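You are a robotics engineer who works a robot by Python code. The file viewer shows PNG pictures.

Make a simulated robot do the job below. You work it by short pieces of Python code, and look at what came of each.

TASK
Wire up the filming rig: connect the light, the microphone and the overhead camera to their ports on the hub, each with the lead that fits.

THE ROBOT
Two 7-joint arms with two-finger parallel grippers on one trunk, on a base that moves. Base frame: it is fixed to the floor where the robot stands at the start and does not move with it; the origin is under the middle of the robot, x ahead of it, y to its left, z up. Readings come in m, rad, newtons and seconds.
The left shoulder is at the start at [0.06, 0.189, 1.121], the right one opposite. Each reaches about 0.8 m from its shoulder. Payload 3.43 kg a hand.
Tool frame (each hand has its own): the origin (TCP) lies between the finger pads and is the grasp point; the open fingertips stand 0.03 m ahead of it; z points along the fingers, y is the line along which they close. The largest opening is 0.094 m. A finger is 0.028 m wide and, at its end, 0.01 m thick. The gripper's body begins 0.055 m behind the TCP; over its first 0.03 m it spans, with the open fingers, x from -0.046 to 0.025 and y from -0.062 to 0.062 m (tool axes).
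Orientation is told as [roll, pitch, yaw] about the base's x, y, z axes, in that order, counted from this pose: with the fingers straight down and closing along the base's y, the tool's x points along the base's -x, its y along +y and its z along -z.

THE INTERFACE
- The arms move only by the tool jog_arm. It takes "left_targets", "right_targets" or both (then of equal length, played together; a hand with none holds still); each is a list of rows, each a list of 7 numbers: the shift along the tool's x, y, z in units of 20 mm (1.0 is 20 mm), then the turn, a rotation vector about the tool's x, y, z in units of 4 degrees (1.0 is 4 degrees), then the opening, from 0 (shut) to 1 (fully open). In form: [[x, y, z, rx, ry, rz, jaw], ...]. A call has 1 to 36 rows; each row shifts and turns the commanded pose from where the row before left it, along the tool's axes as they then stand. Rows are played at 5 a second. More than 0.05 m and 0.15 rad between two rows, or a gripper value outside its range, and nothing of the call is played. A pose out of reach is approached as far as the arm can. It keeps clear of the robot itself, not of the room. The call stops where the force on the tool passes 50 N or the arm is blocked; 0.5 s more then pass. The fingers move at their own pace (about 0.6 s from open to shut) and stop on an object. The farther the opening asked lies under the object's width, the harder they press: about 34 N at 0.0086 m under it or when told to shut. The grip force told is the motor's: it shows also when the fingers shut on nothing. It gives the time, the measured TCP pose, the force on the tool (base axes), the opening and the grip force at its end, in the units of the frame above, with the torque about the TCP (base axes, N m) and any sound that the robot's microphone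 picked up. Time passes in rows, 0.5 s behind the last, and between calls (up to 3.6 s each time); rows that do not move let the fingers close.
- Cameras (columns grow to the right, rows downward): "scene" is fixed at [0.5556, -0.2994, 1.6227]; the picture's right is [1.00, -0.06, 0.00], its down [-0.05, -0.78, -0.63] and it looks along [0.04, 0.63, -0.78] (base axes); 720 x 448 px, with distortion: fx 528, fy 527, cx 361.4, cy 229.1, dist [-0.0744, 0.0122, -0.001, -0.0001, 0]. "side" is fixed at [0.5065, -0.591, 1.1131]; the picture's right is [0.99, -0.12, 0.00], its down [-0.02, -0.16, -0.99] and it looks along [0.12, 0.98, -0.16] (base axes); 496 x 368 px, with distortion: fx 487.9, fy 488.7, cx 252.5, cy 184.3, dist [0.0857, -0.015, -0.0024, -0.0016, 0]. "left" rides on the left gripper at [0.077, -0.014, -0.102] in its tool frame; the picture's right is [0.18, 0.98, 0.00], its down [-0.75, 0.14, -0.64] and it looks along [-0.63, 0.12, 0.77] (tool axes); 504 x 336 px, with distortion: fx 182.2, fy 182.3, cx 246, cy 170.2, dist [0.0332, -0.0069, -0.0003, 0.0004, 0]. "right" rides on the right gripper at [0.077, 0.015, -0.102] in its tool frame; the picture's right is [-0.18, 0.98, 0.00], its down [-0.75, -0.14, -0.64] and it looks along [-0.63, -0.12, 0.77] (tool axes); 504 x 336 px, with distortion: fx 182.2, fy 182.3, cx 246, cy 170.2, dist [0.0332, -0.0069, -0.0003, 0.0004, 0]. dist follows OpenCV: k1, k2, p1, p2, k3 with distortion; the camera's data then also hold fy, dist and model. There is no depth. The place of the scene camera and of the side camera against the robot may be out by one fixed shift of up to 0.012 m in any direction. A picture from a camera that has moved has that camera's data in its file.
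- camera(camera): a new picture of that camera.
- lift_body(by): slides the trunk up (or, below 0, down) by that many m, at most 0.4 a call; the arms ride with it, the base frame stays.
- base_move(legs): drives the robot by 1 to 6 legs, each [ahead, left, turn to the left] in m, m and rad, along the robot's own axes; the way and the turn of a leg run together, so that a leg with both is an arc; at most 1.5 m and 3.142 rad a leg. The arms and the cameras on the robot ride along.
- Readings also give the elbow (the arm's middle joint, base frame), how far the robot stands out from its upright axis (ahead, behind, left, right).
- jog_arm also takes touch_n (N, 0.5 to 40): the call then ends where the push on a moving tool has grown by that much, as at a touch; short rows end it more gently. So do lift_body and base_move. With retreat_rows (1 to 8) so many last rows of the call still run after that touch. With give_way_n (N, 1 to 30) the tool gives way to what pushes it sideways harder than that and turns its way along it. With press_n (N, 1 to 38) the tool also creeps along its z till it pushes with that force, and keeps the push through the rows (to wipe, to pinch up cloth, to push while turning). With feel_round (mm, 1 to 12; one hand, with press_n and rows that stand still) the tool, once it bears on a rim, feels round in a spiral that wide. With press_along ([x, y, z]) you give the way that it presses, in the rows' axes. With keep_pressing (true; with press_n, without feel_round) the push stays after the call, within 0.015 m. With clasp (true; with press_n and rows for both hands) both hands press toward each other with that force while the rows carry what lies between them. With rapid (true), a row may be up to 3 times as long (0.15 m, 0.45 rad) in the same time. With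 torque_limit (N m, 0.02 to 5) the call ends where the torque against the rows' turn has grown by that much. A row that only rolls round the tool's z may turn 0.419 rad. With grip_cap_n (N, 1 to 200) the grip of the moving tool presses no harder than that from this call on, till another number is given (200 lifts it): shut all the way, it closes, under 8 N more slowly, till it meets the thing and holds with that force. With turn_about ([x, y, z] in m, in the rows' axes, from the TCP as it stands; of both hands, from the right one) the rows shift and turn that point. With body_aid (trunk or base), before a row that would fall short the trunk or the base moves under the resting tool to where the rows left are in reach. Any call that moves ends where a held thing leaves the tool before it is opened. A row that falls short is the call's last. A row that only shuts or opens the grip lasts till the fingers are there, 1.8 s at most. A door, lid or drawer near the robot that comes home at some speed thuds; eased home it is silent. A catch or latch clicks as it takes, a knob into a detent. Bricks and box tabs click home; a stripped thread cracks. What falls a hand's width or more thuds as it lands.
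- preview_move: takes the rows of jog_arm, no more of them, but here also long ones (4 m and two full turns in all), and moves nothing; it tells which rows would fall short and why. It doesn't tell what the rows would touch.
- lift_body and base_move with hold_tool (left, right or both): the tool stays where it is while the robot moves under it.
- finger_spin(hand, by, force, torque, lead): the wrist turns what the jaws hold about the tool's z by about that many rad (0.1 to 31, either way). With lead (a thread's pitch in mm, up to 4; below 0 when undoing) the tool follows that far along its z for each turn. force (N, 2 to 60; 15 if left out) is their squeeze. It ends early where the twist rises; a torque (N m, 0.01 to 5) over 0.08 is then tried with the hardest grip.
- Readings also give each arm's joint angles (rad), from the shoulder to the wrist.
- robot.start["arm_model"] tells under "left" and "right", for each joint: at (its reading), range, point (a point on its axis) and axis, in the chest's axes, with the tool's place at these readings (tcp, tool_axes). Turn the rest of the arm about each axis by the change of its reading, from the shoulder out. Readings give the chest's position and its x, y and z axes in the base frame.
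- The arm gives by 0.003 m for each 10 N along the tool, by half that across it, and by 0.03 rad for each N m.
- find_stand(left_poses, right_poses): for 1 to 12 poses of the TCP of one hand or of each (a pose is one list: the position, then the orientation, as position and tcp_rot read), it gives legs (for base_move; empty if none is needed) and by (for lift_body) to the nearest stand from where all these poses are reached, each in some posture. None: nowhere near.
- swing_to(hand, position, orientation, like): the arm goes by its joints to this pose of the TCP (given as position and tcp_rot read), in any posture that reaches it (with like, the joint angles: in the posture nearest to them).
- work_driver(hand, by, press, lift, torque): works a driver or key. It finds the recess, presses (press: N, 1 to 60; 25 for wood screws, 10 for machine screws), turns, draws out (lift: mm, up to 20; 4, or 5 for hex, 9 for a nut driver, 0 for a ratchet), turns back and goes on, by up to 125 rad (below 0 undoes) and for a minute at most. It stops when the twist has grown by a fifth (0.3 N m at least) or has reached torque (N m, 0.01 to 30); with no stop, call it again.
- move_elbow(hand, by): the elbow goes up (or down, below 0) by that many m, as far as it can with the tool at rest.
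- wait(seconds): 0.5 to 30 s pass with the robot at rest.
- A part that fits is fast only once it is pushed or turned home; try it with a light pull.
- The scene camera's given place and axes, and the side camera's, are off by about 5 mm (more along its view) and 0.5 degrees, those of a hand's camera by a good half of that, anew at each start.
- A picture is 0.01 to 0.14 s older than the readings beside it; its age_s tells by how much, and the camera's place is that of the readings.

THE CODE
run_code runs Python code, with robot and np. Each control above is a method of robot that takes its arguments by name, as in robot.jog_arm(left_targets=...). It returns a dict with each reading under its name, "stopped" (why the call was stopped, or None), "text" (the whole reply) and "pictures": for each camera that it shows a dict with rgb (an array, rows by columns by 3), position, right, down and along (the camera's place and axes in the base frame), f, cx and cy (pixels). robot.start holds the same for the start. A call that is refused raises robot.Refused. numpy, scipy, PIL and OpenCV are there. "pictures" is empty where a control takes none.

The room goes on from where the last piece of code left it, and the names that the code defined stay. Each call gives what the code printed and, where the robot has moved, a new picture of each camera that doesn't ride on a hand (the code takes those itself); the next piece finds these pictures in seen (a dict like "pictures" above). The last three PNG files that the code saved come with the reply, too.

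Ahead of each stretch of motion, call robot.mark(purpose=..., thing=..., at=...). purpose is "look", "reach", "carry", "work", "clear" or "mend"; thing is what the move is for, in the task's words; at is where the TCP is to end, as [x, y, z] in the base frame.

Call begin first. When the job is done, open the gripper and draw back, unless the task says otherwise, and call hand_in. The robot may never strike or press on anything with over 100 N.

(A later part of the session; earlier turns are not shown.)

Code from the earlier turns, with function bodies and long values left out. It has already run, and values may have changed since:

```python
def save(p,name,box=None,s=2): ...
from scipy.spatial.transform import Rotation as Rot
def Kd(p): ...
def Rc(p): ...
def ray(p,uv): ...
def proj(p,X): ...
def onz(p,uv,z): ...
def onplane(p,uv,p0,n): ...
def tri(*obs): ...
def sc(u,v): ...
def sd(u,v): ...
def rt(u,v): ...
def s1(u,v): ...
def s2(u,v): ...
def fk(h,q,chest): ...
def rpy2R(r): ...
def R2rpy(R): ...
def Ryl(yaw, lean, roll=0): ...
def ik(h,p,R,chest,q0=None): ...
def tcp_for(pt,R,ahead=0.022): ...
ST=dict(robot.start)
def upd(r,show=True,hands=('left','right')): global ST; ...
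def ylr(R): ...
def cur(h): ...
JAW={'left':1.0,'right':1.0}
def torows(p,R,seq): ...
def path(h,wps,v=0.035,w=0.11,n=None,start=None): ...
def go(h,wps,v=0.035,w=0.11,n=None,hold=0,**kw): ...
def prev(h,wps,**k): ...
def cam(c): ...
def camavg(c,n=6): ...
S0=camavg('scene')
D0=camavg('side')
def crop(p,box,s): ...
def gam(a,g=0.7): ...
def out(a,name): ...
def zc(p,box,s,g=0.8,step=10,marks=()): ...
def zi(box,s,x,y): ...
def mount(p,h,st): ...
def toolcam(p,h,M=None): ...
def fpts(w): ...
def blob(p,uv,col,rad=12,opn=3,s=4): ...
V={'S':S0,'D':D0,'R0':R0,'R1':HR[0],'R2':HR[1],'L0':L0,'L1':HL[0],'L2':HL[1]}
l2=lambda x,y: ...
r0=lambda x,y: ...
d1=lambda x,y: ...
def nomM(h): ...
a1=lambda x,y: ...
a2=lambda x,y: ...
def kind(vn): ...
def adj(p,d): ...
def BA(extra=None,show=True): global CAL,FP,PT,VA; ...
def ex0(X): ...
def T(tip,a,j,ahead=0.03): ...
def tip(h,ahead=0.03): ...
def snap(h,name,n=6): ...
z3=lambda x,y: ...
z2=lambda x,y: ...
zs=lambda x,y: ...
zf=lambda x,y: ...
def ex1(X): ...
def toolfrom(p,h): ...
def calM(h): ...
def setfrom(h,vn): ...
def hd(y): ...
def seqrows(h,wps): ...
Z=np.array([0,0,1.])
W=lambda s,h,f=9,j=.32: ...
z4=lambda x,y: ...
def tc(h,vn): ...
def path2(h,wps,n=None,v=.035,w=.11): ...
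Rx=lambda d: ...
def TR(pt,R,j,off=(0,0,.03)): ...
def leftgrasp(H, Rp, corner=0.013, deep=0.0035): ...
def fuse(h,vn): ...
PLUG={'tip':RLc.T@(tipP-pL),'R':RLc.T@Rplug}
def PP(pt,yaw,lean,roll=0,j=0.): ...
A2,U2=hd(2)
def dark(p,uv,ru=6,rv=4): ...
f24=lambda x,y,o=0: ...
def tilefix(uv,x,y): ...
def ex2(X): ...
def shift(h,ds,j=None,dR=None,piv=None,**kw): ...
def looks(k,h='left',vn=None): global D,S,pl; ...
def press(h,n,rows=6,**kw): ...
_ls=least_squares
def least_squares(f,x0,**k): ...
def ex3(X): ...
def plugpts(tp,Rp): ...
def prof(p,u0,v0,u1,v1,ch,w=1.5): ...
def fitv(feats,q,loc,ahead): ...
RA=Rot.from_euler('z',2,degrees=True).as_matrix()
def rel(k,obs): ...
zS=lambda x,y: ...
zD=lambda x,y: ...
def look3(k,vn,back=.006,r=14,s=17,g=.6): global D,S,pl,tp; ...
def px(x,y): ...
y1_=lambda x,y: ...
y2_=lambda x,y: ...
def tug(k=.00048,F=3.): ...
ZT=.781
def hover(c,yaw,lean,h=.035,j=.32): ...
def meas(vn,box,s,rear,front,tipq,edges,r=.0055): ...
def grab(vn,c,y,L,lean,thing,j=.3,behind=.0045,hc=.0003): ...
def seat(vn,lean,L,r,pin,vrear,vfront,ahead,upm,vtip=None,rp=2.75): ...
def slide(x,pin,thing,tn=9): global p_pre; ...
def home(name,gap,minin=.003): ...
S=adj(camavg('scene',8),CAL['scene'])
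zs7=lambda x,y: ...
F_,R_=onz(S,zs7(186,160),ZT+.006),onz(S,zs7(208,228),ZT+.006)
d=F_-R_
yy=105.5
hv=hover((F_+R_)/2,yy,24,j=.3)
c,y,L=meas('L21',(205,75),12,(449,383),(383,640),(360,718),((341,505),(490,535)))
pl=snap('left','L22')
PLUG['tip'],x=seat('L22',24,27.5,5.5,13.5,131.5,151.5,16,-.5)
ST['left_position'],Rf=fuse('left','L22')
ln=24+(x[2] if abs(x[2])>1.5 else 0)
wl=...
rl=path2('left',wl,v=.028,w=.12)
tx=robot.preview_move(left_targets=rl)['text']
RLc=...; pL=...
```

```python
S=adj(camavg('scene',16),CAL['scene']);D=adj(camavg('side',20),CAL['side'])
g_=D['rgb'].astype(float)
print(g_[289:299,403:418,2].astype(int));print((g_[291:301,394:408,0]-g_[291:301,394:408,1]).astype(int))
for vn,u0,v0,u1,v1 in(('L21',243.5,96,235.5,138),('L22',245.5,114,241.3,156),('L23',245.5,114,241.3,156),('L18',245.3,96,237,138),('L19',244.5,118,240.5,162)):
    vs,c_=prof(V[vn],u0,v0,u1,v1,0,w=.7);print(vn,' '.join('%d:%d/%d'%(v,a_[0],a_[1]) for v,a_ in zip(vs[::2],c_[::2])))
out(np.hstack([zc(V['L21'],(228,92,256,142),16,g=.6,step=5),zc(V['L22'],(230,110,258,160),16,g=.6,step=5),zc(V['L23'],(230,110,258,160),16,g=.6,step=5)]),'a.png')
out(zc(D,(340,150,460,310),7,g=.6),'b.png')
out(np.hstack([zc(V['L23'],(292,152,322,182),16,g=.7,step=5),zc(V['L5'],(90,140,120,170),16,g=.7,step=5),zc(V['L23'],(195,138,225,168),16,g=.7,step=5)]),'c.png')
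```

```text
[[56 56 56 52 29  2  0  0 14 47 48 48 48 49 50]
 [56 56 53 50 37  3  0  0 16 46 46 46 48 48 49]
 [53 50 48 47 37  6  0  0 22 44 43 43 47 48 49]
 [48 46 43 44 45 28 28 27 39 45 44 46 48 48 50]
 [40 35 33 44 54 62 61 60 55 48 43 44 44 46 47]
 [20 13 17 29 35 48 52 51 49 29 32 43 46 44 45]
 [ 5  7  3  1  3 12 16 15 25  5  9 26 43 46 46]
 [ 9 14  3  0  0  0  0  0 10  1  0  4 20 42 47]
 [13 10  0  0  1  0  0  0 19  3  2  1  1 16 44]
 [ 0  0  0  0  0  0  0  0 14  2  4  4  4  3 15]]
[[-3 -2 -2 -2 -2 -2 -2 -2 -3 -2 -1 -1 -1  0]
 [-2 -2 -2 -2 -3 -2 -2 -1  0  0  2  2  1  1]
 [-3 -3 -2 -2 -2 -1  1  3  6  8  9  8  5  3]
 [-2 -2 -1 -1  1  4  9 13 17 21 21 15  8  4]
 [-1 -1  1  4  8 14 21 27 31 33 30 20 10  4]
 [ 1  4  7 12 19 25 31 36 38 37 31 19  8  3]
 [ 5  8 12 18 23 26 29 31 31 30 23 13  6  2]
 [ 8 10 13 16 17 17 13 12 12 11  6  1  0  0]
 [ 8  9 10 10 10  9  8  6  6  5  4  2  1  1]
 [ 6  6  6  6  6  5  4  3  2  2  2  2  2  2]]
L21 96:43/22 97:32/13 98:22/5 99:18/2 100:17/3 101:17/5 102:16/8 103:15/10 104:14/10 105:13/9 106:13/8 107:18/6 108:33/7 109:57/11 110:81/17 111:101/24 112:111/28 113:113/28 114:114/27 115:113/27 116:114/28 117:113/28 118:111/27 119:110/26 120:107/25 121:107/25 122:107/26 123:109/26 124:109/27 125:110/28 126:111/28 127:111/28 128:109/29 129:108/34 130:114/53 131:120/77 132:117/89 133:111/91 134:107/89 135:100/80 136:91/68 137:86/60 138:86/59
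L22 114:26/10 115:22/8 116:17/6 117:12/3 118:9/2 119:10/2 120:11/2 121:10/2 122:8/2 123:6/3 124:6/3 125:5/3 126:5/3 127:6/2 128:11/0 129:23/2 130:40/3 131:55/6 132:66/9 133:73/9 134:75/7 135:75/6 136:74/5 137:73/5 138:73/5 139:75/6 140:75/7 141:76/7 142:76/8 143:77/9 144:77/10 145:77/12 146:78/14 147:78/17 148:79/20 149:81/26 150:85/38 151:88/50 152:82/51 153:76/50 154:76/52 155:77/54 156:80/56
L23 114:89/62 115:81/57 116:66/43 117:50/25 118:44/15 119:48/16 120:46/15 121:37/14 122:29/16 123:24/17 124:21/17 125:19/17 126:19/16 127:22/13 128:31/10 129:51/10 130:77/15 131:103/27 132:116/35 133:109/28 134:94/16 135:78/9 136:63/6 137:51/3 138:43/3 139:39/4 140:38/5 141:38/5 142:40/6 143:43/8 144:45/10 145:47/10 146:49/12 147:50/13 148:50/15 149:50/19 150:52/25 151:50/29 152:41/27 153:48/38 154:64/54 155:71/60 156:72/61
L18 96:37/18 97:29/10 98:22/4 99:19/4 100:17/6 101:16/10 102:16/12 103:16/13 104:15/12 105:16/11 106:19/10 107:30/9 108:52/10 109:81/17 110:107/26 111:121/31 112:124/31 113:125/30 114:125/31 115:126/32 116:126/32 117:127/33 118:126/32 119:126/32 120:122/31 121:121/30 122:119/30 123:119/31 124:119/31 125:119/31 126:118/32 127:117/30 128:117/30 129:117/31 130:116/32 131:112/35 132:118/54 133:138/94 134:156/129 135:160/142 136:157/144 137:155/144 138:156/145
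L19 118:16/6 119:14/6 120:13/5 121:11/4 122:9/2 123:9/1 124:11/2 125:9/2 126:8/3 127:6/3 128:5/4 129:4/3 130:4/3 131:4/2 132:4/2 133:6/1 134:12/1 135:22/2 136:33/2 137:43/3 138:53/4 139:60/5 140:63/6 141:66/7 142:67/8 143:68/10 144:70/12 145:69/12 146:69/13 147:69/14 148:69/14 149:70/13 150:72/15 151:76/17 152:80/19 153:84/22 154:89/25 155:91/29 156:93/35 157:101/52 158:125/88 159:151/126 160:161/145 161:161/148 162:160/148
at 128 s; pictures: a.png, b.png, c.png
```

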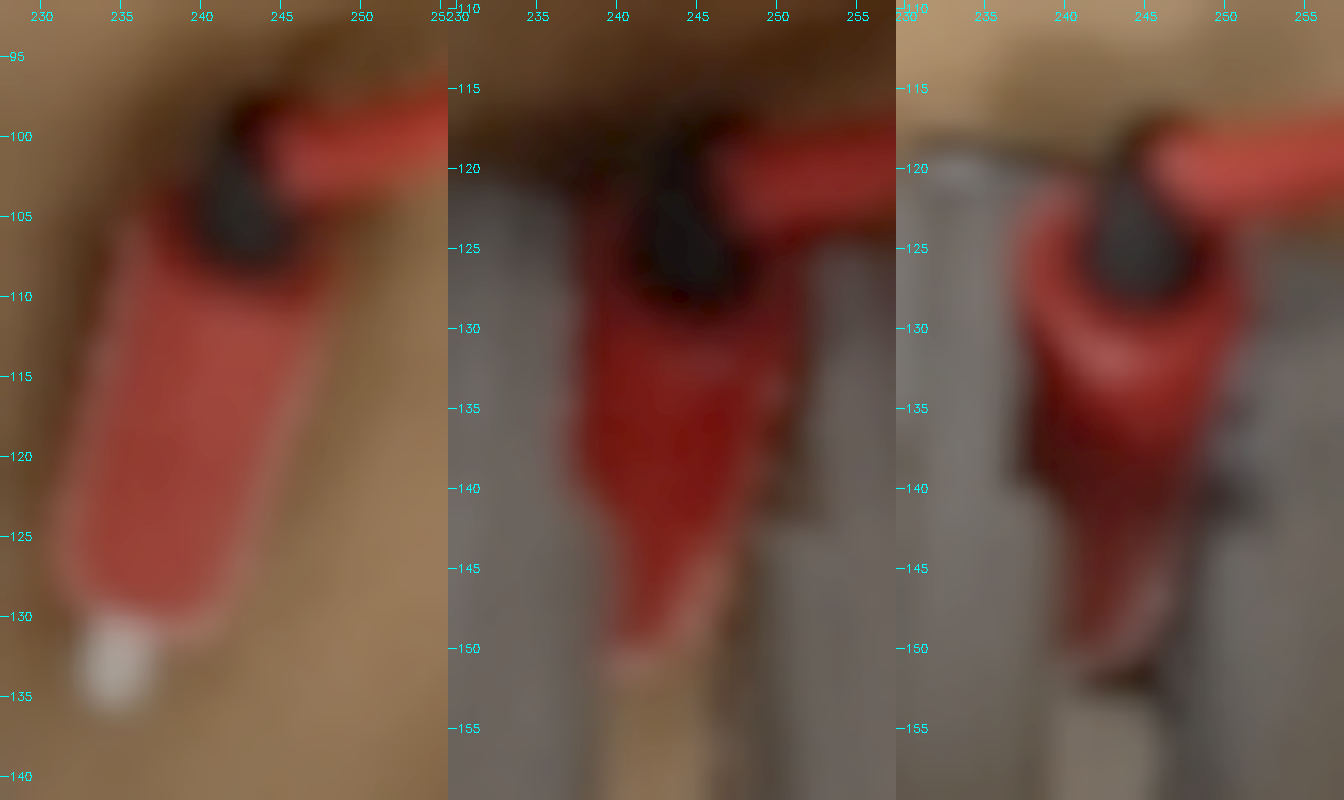

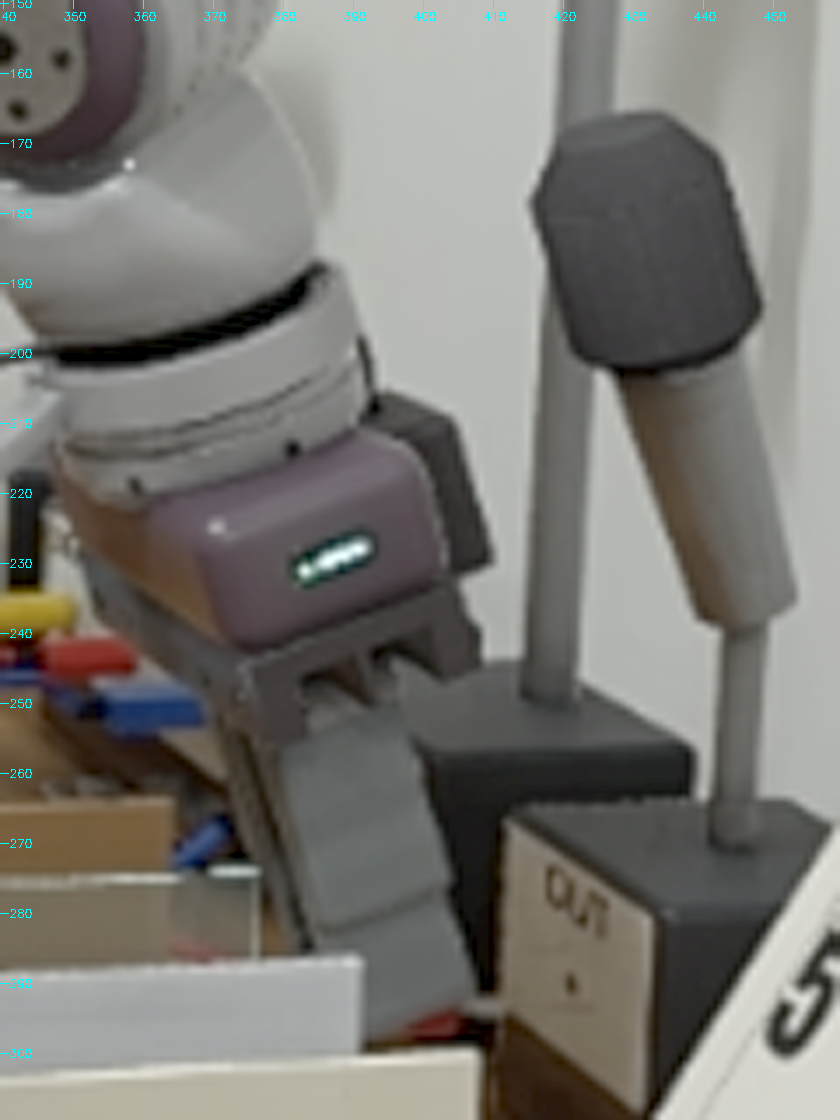

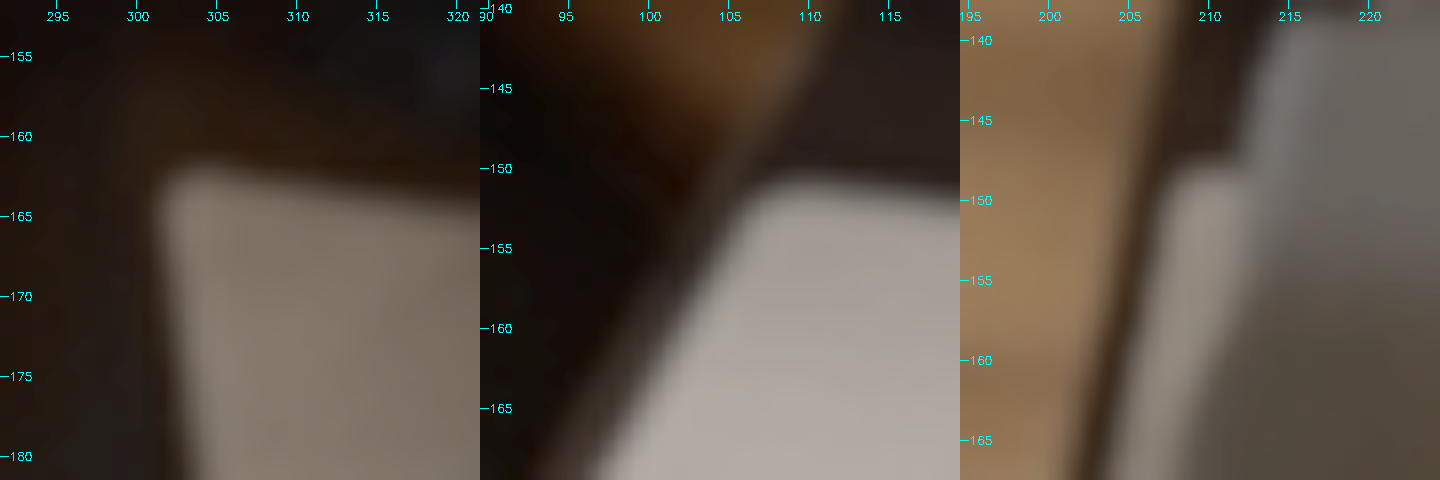

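```python
def onh(vn,uv,h): return onz(VA[vn],uv,ZT+.00575+h/1000)
aa=hd(104)[0];o_=onh('L21',(237,131.0),5.5)
loc=[((onh('L21',uv,h)-o_)@aa*1000,h) for uv,h in[((237,131.0),5.5),((242.5,109.4),4),((243.5,101.3),0)]];print(loc)
q=tc('left','L23');R24=Ryl(0,24).T
def fitp(vs,ah):
    def f(x):
        R=Ryl(0,24+x[2]).T;o=np.array([0,0,.03])+R24[:,0]*x[0]/1000+R24[:,2]*x[1]/1000
        return np.r_[[proj(q,o+R@[l[0]/1000,0,l[1]/1000])[1]-v for l,v in zip(loc,vs)],(x[0]-ah)/.7]
    s=_ls(f,[ah,0,0]);return s.x,s.fun
print(fitp([151.3,130.0,121.3],15),fitp([151.3,129.8,120.8],15))
pl=VA['L23']
cc=onplane(VA['L5'],(107.5,150.6),PT['cam'],A2);print(RA.T@(cc-PT['cam'])*1000,proj(pl,cc),(301.2,161.9))
cm=PT['mic']+RA@[0,-.0322,-.0170];print(proj(pl,cm),(208.0,147.5))
print(dark(D,px(820,232),2,3))
print(proj(D,[PT['mic']-A2*.014-Z*.004,PT['mic']-A2*.028-Z*.004]))
```

```text
[(np.float64(0.0), 5.5), (np.float64(-28.26152561770097), 4), (np.float64(-33.452770018394425), 0)]
(array([14.9984, -1.9504, -1.0052]), array([ 0.0036, -0.0514,  0.0484, -0.0022])) (array([14.994 , -1.8946, -1.7134]), array([ 0.0127, -0.1944,  0.1839, -0.0085]))
[ -0.     -35.1305 -17.3136] [302.434  162.4583] (301.2, 161.9)
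[207.4532 148.268 ] (208.0, 147.5)
[421.1774 290.1828]
[[412.4879 293.2735]
 [403.8783 293.7282]]
at 128 s; pictures: none, as the robot has not moved
```

```python
gD=D0['rgb'].astype(float).mean(2);print(gD[285,408:415].round(),gD[295,429:437].round())
for uv in((411.2,285),(432.5,295)): print(RA.T@(onplane(D,uv,PT['mic'],A2)-PT['mic'])*1000)
for uv in((411.2,285),(432.5,295)): pass
PLUG['tip']=np.array([0,0,.03])+R24@[.015+.0135,0,-.0019+.00035]
tipuv=proj(q,PLUG['tip']);print(tipuv)
for du in(-1.2,-.3,.55):
    x=rel('mic',[(D,(412.7,293.35),(0,0,0),(421.18,290.18),(0,0,0),(.5,1.5)),(pl,tipuv,(0,0,0),proj(pl,PT['mic'])+[du,-.65],(0,0,0),(.6,.5))])
pf,Rf=fuse('left','L23');print(RA.T@(PT['mic']-pf-Rf@PLUG['tip'])*1000)
setfrom('left','L23');pf,Rf=cur('left');print(RA.T@(PT['mic']-pf-Rf@PLUG['tip'])*1000)
out(np.hstack([zc(V['L4'],(195,95,240,135),12,g=.7,step=5),zc(V['L5'],(0,125,45,165),12,g=.7,step=5)]),'c.png')
out(zc(V['L5'],(0,120,80,200),10,g=.7,step=5),'a.png')
```

```text
[  4.   4.   2.  44. 123. 136. 133.] [132. 134. 137.  74.  17.  17.  15.  14.]
[ 0.     31.6398 -3.5082]
[ -0.     -32.5357   5.7153]
[237.7571 154.1186]
port-tip [13.57 -0.7   4.76] res [-0.11  0.05 -0.01  0.12] sd [0.85 0.53 0.4 ]
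port-tip [14.    0.23  4.36] res [-0.09  0.04 -0.01  0.1 ] sd [0.85 0.52 0.4 ]
port-tip [14.4   1.09  3.98] res [-0.07  0.03 -0.01  0.07] sd [0.85 0.52 0.4 ]
[14.723   0.3039  3.7692]
[15.2752  0.6931  4.3927]
at 128 s; pictures: c.png, a.png
```

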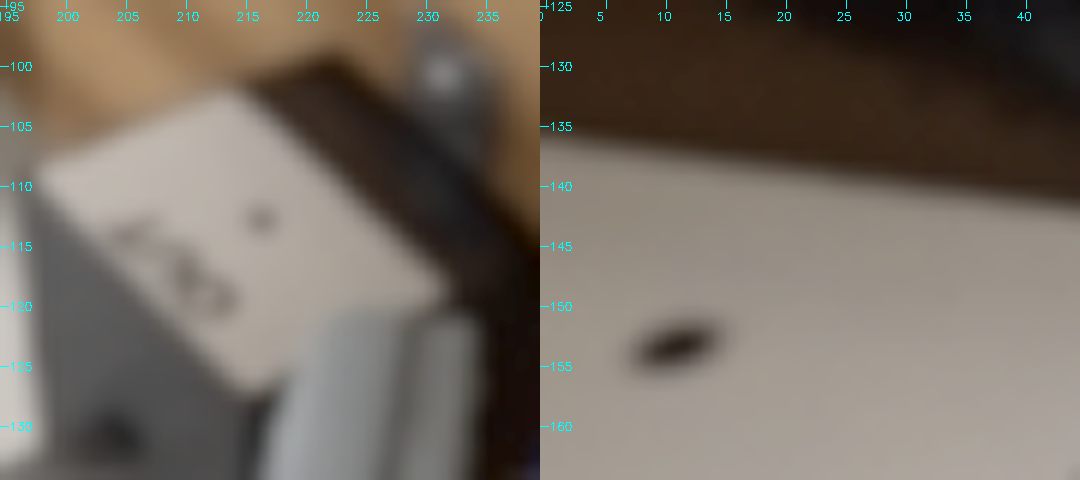

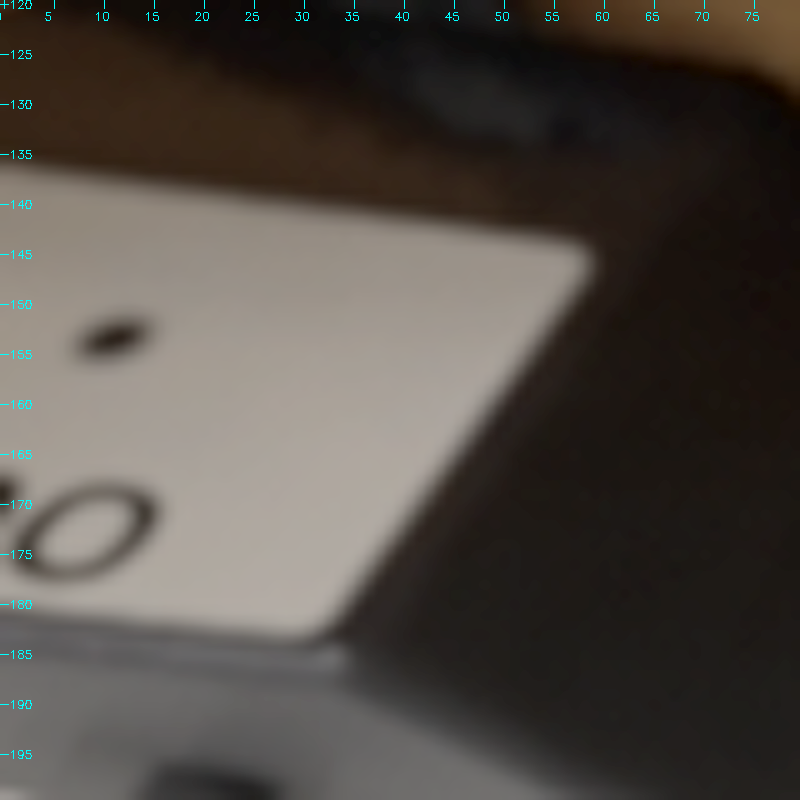

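```python
pf,Rf=fuse('left','L23');ST['left_position'],ST['left_tcp_rot']=pf,R2rpy(Rf)
dl=22.3-ylr(Rf)[1];print(dl)
tip0=pf+Rf@PLUG['tip'];c_=RA@[0,.0007,.0041];g=.0143;s0=g-.004
Rn=Rot.from_rotvec(U2*np.radians(dl)).as_matrix()@Rf
seq=[]
for f in(.2,.5,.8,1.):
    Q=Rot.from_rotvec(U2*np.radians(dl)*f).as_matrix()@Rf;seq.append((tip0+(A2*s0+c_)*f-Q@PLUG['tip'],Q,0.))
for s in np.arange(s0+.0017,g+.0135+.006,.0017): seq.append((tip0+A2*s+c_-Rn@PLUG['tip'],Rn,0.))
p_pre=tip0-Rn@PLUG['tip']
robot.mark(purpose='work',thing='red lead, push the plug into the microphone',at=list(p_pre+c_+A2*(g+.0135)))
r=upd(robot.jog_arm(left_targets=torows(pf,Rf,seq),touch_n=8),hands=('left',));print('went',RA.T@(cur('left')[0]-p_pre)*1000)
ok=home('red lead, light pull on the plug of the microphone',g,minin=.005)
look3('mic','Lx')
```

```text
2.849736298054051
t 131.2 stopped stopped in row 15 (left hand): the force on the tool changed by as much as was asked; the commanded pose now lies on the row's line, as far along as the tool got
left [0.8332 0.096  0.855 ] ylr [ 1.96 22.46  0.16] F [-1.5, -1.0, -1.3] T [-0.03, -0.02, -0.06] open 0.01 33.7 q [-0.565, 0.962, 0.0, 1.267, -0.38, 0.618, 0.878]
left joints allow a turn about the tool's z of: [3.84, -2.094] | robot x, y, heading: [0.2603, 0.1774, -0.001] | chest position: [0.2598, 0.1782, 1.029] | stopped in row 15 (left hand): the force on the tool changed by as much as was asked; the commanded pose now lies on the row's line, as far along as the tool got
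went [23.1587  1.2056  3.9843]
t 132.8 stopped None
left [0.8391 0.0964 0.8542] ylr [ 1.83 21.83  0.  ] F [-10.0, -2.9, 0.0] T [-0.12, 0.25, -0.1] open 0.01 33.9 q [-0.555, 0.988, -0.014, 1.229, -0.347, 0.646, 0.836]
left joints allow a turn about the tool's z of: [3.84, -2.094] | robot x, y, heading: [0.2602, 0.1773, -0.001] | chest position: [0.2601, 0.1782, 1.0289] | heard: snap
moved [ 0.0059  0.0004 -0.0008]
total [29.0691  1.3995  3.1843]
t 134.2 stopped None
left [0.8389 0.0958 0.8551] ylr [ 1.95 22.8  -0.26] F [6.8, -1.4, -2.5] T [-0.04, -0.22, -0.06] open 0.01 33.8 q [-0.562, 0.963, 0.0, 1.26, -0.386, 0.613, 0.88]
left joints allow a turn about the tool's z of: [3.84, -2.094] | robot x, y, heading: [0.2603, 0.1774, -0.001] | chest position: [0.2616, 0.1796, 1.0296]
tug moved [-0.0002 -0.0006  0.0009] back 0.007202314245845515
at 134 s; pictures: scene, side, b.png
```

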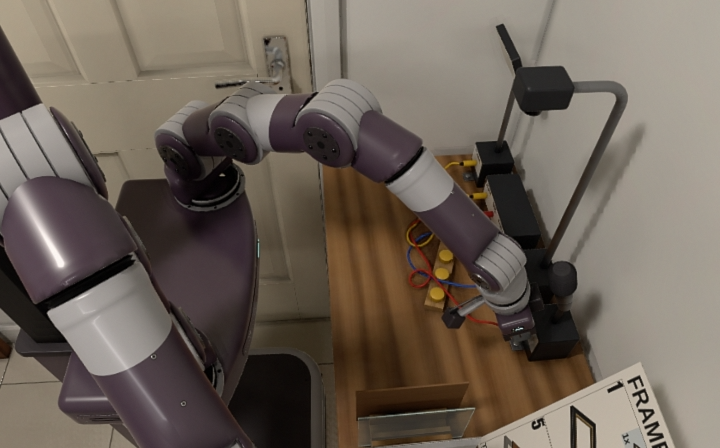

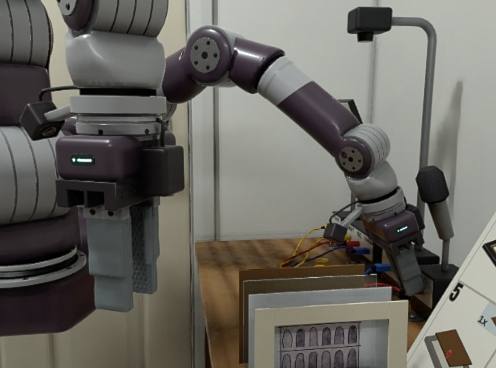

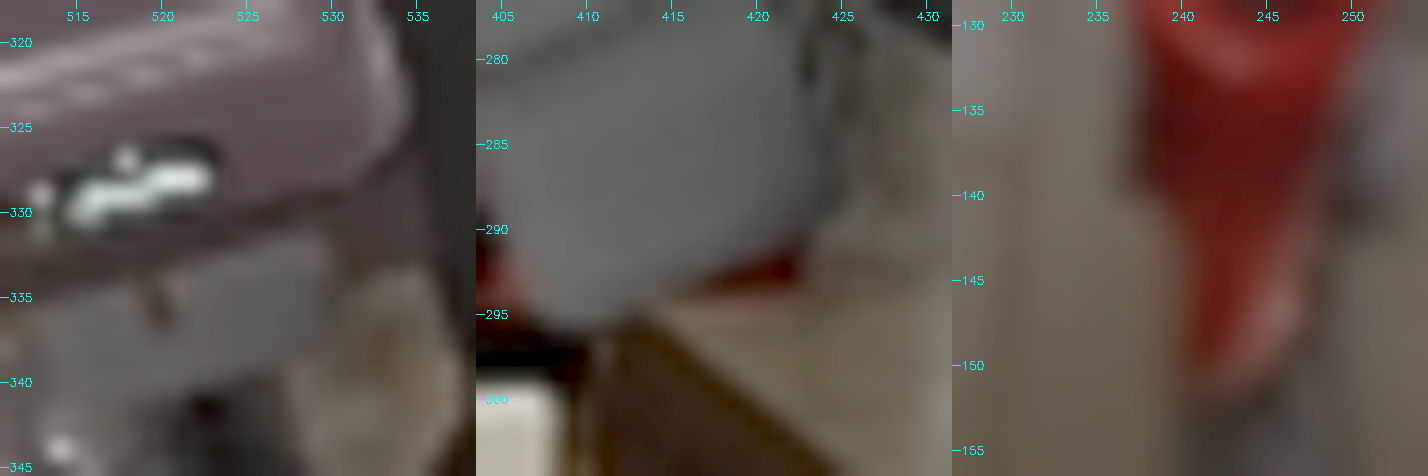

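```python
pL,RLc=cur('left');JAW['left']=.3
wl=[(pL-RLc[:,2]*.028-A2*.008,RLc,.3),(np.array([.73,.14,.94]),Ryl(2,20),.8),(np.array([.58,.27,1.0]),Ryl(0,12),1.)]
rl=[[0,0,0,0,0,0,.3]]*2+path2('left',wl,v=.03)
rr=[[0,0,0,0,0,0,1.]]*len(rl)
tx=robot.preview_move(left_targets=rl,right_targets=rr)['text'];print(len(rl),tx)
if 'every row' in tx:
    robot.mark(purpose='clear',thing='red lead, plug of the microphone',at=list(wl[-1][0]))
    upd(robot.jog_arm(left_targets=rl,right_targets=rr))
    pl=snap('left','L24');Sf=camavg('scene',10);Df=camavg('side',10)
    out(np.hstack([zc(Sf,(380,130,590,370),4,g=.7,step=1000),zc(S0,(380,130,590,370),4,g=.7,step=1000)]),'a.png')
    out(zc(Df,(270,200,470,320),7,g=.7,step=1000),'b.png')
    out(zc(pl,(0,0,504,240),2.8,step=1000),'c.png')
```

```text
17 every row is in reach
t 139.4 stopped None
left [0.576  0.2693 1.0033] ylr [ 0.12 11.63  0.28] F [0.8, 0.4, 0.1] T [0.02, -0.01, -0.02] open 0.092 0.0 q [-0.44, -0.127, 0.075, 2.307, -0.14, 0.709, 0.539]
right [ 0.458  -0.2011  0.9817] ylr [-24.75   0.17   0.23] F [0.2, 0.0, -0.2] T [-0.01, -0.01, 0.01] open 0.0939 0.1 q [0.948, -0.194, 0.243, 2.257, 0.007, 0.836, -0.518]
left joints allow a turn about the tool's z of: [3.491, -2.443] | right joints allow a turn about the tool's z of: [3.491, -2.443] | robot x, y, heading: [0.2602, 0.1773, -0.001] | chest position: [0.2596, 0.1789, 1.0292]
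at 139 s; pictures: scene, side, a.png, b.png, c.png
```

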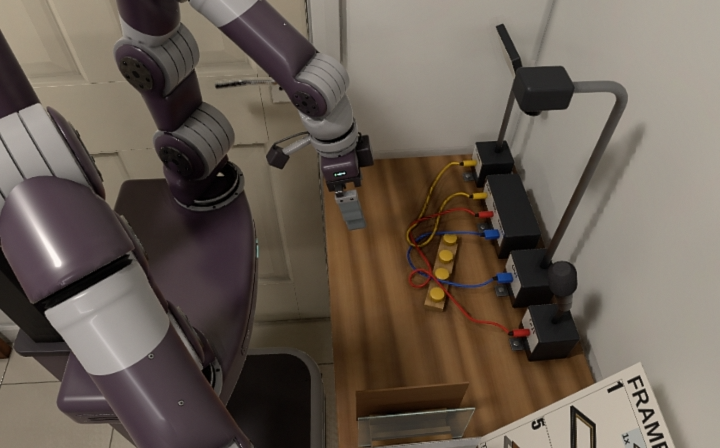

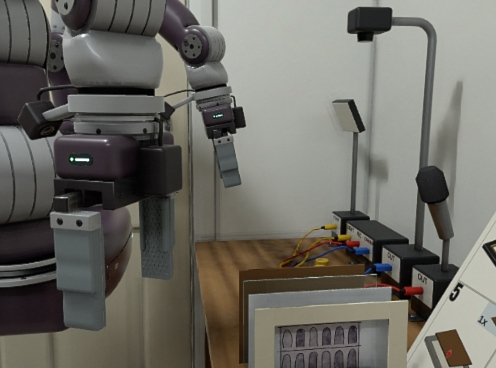

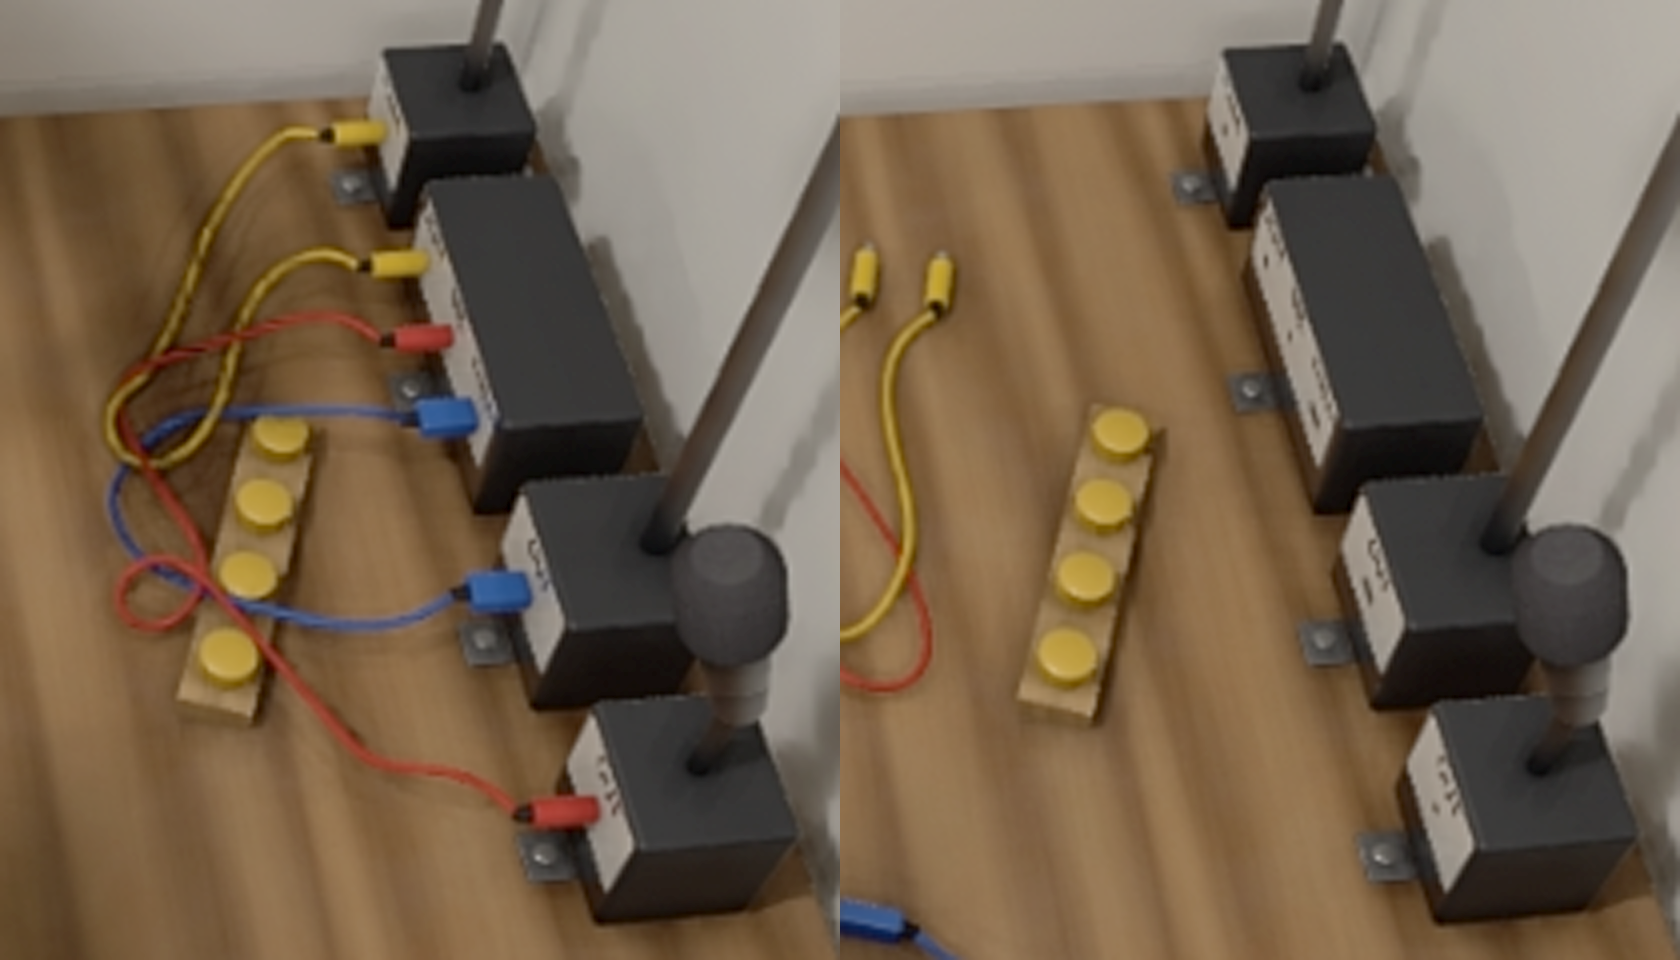

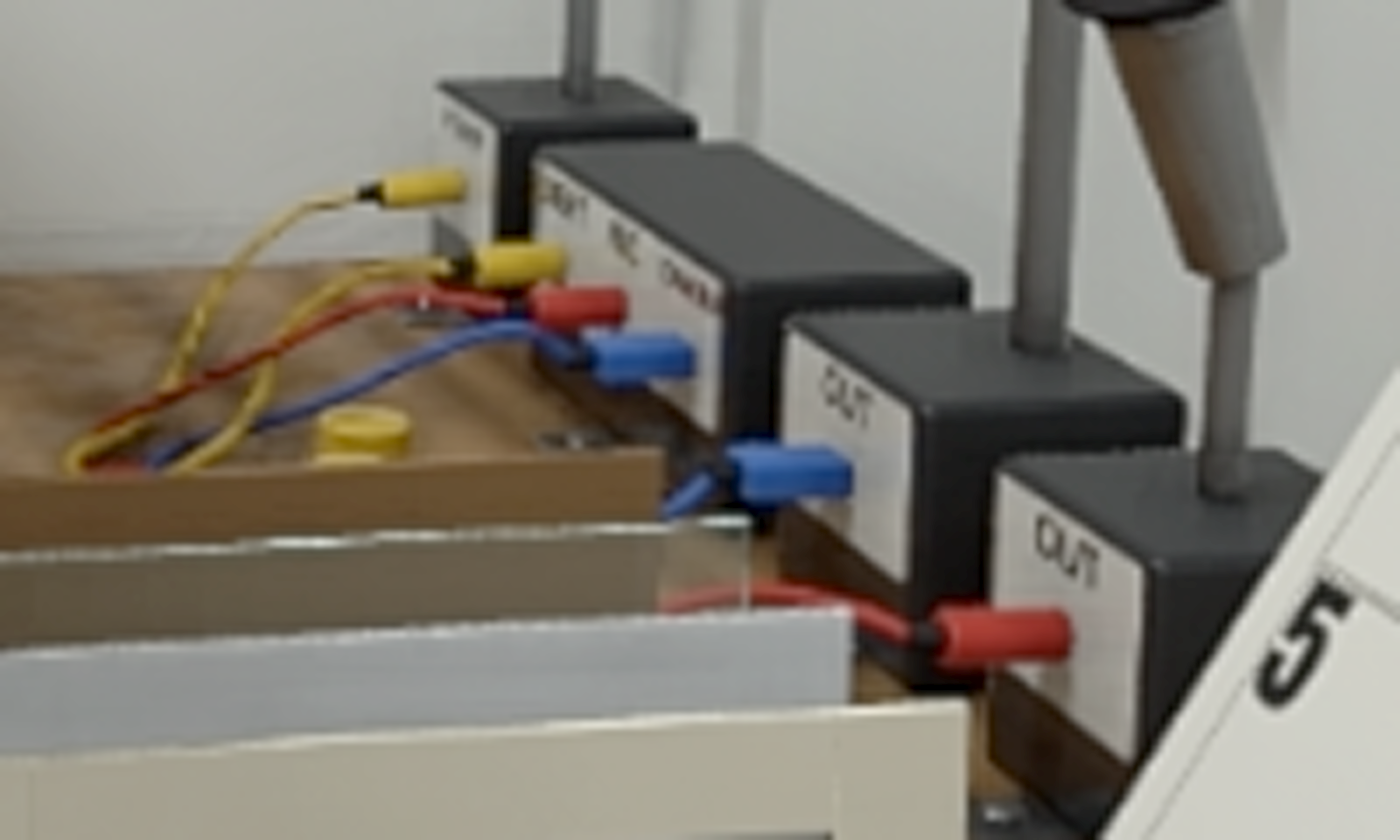

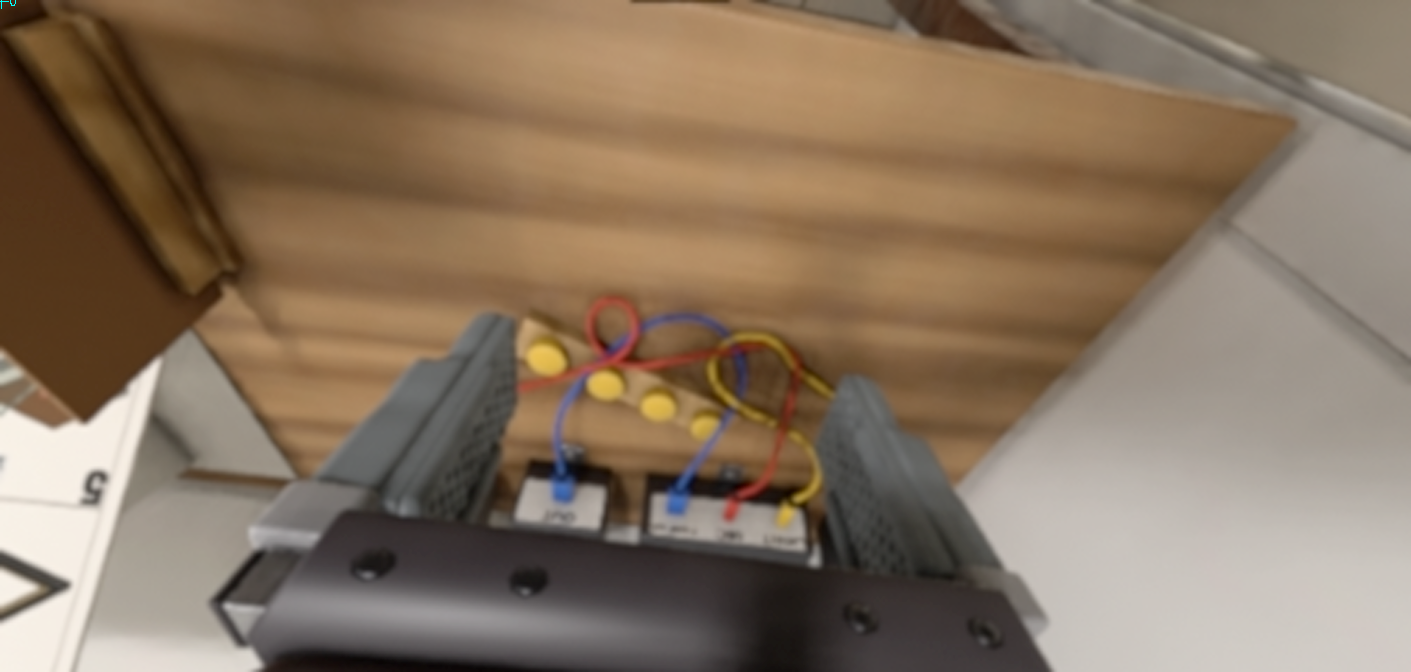

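Request:
hand_in()

```text
Handed in.
```

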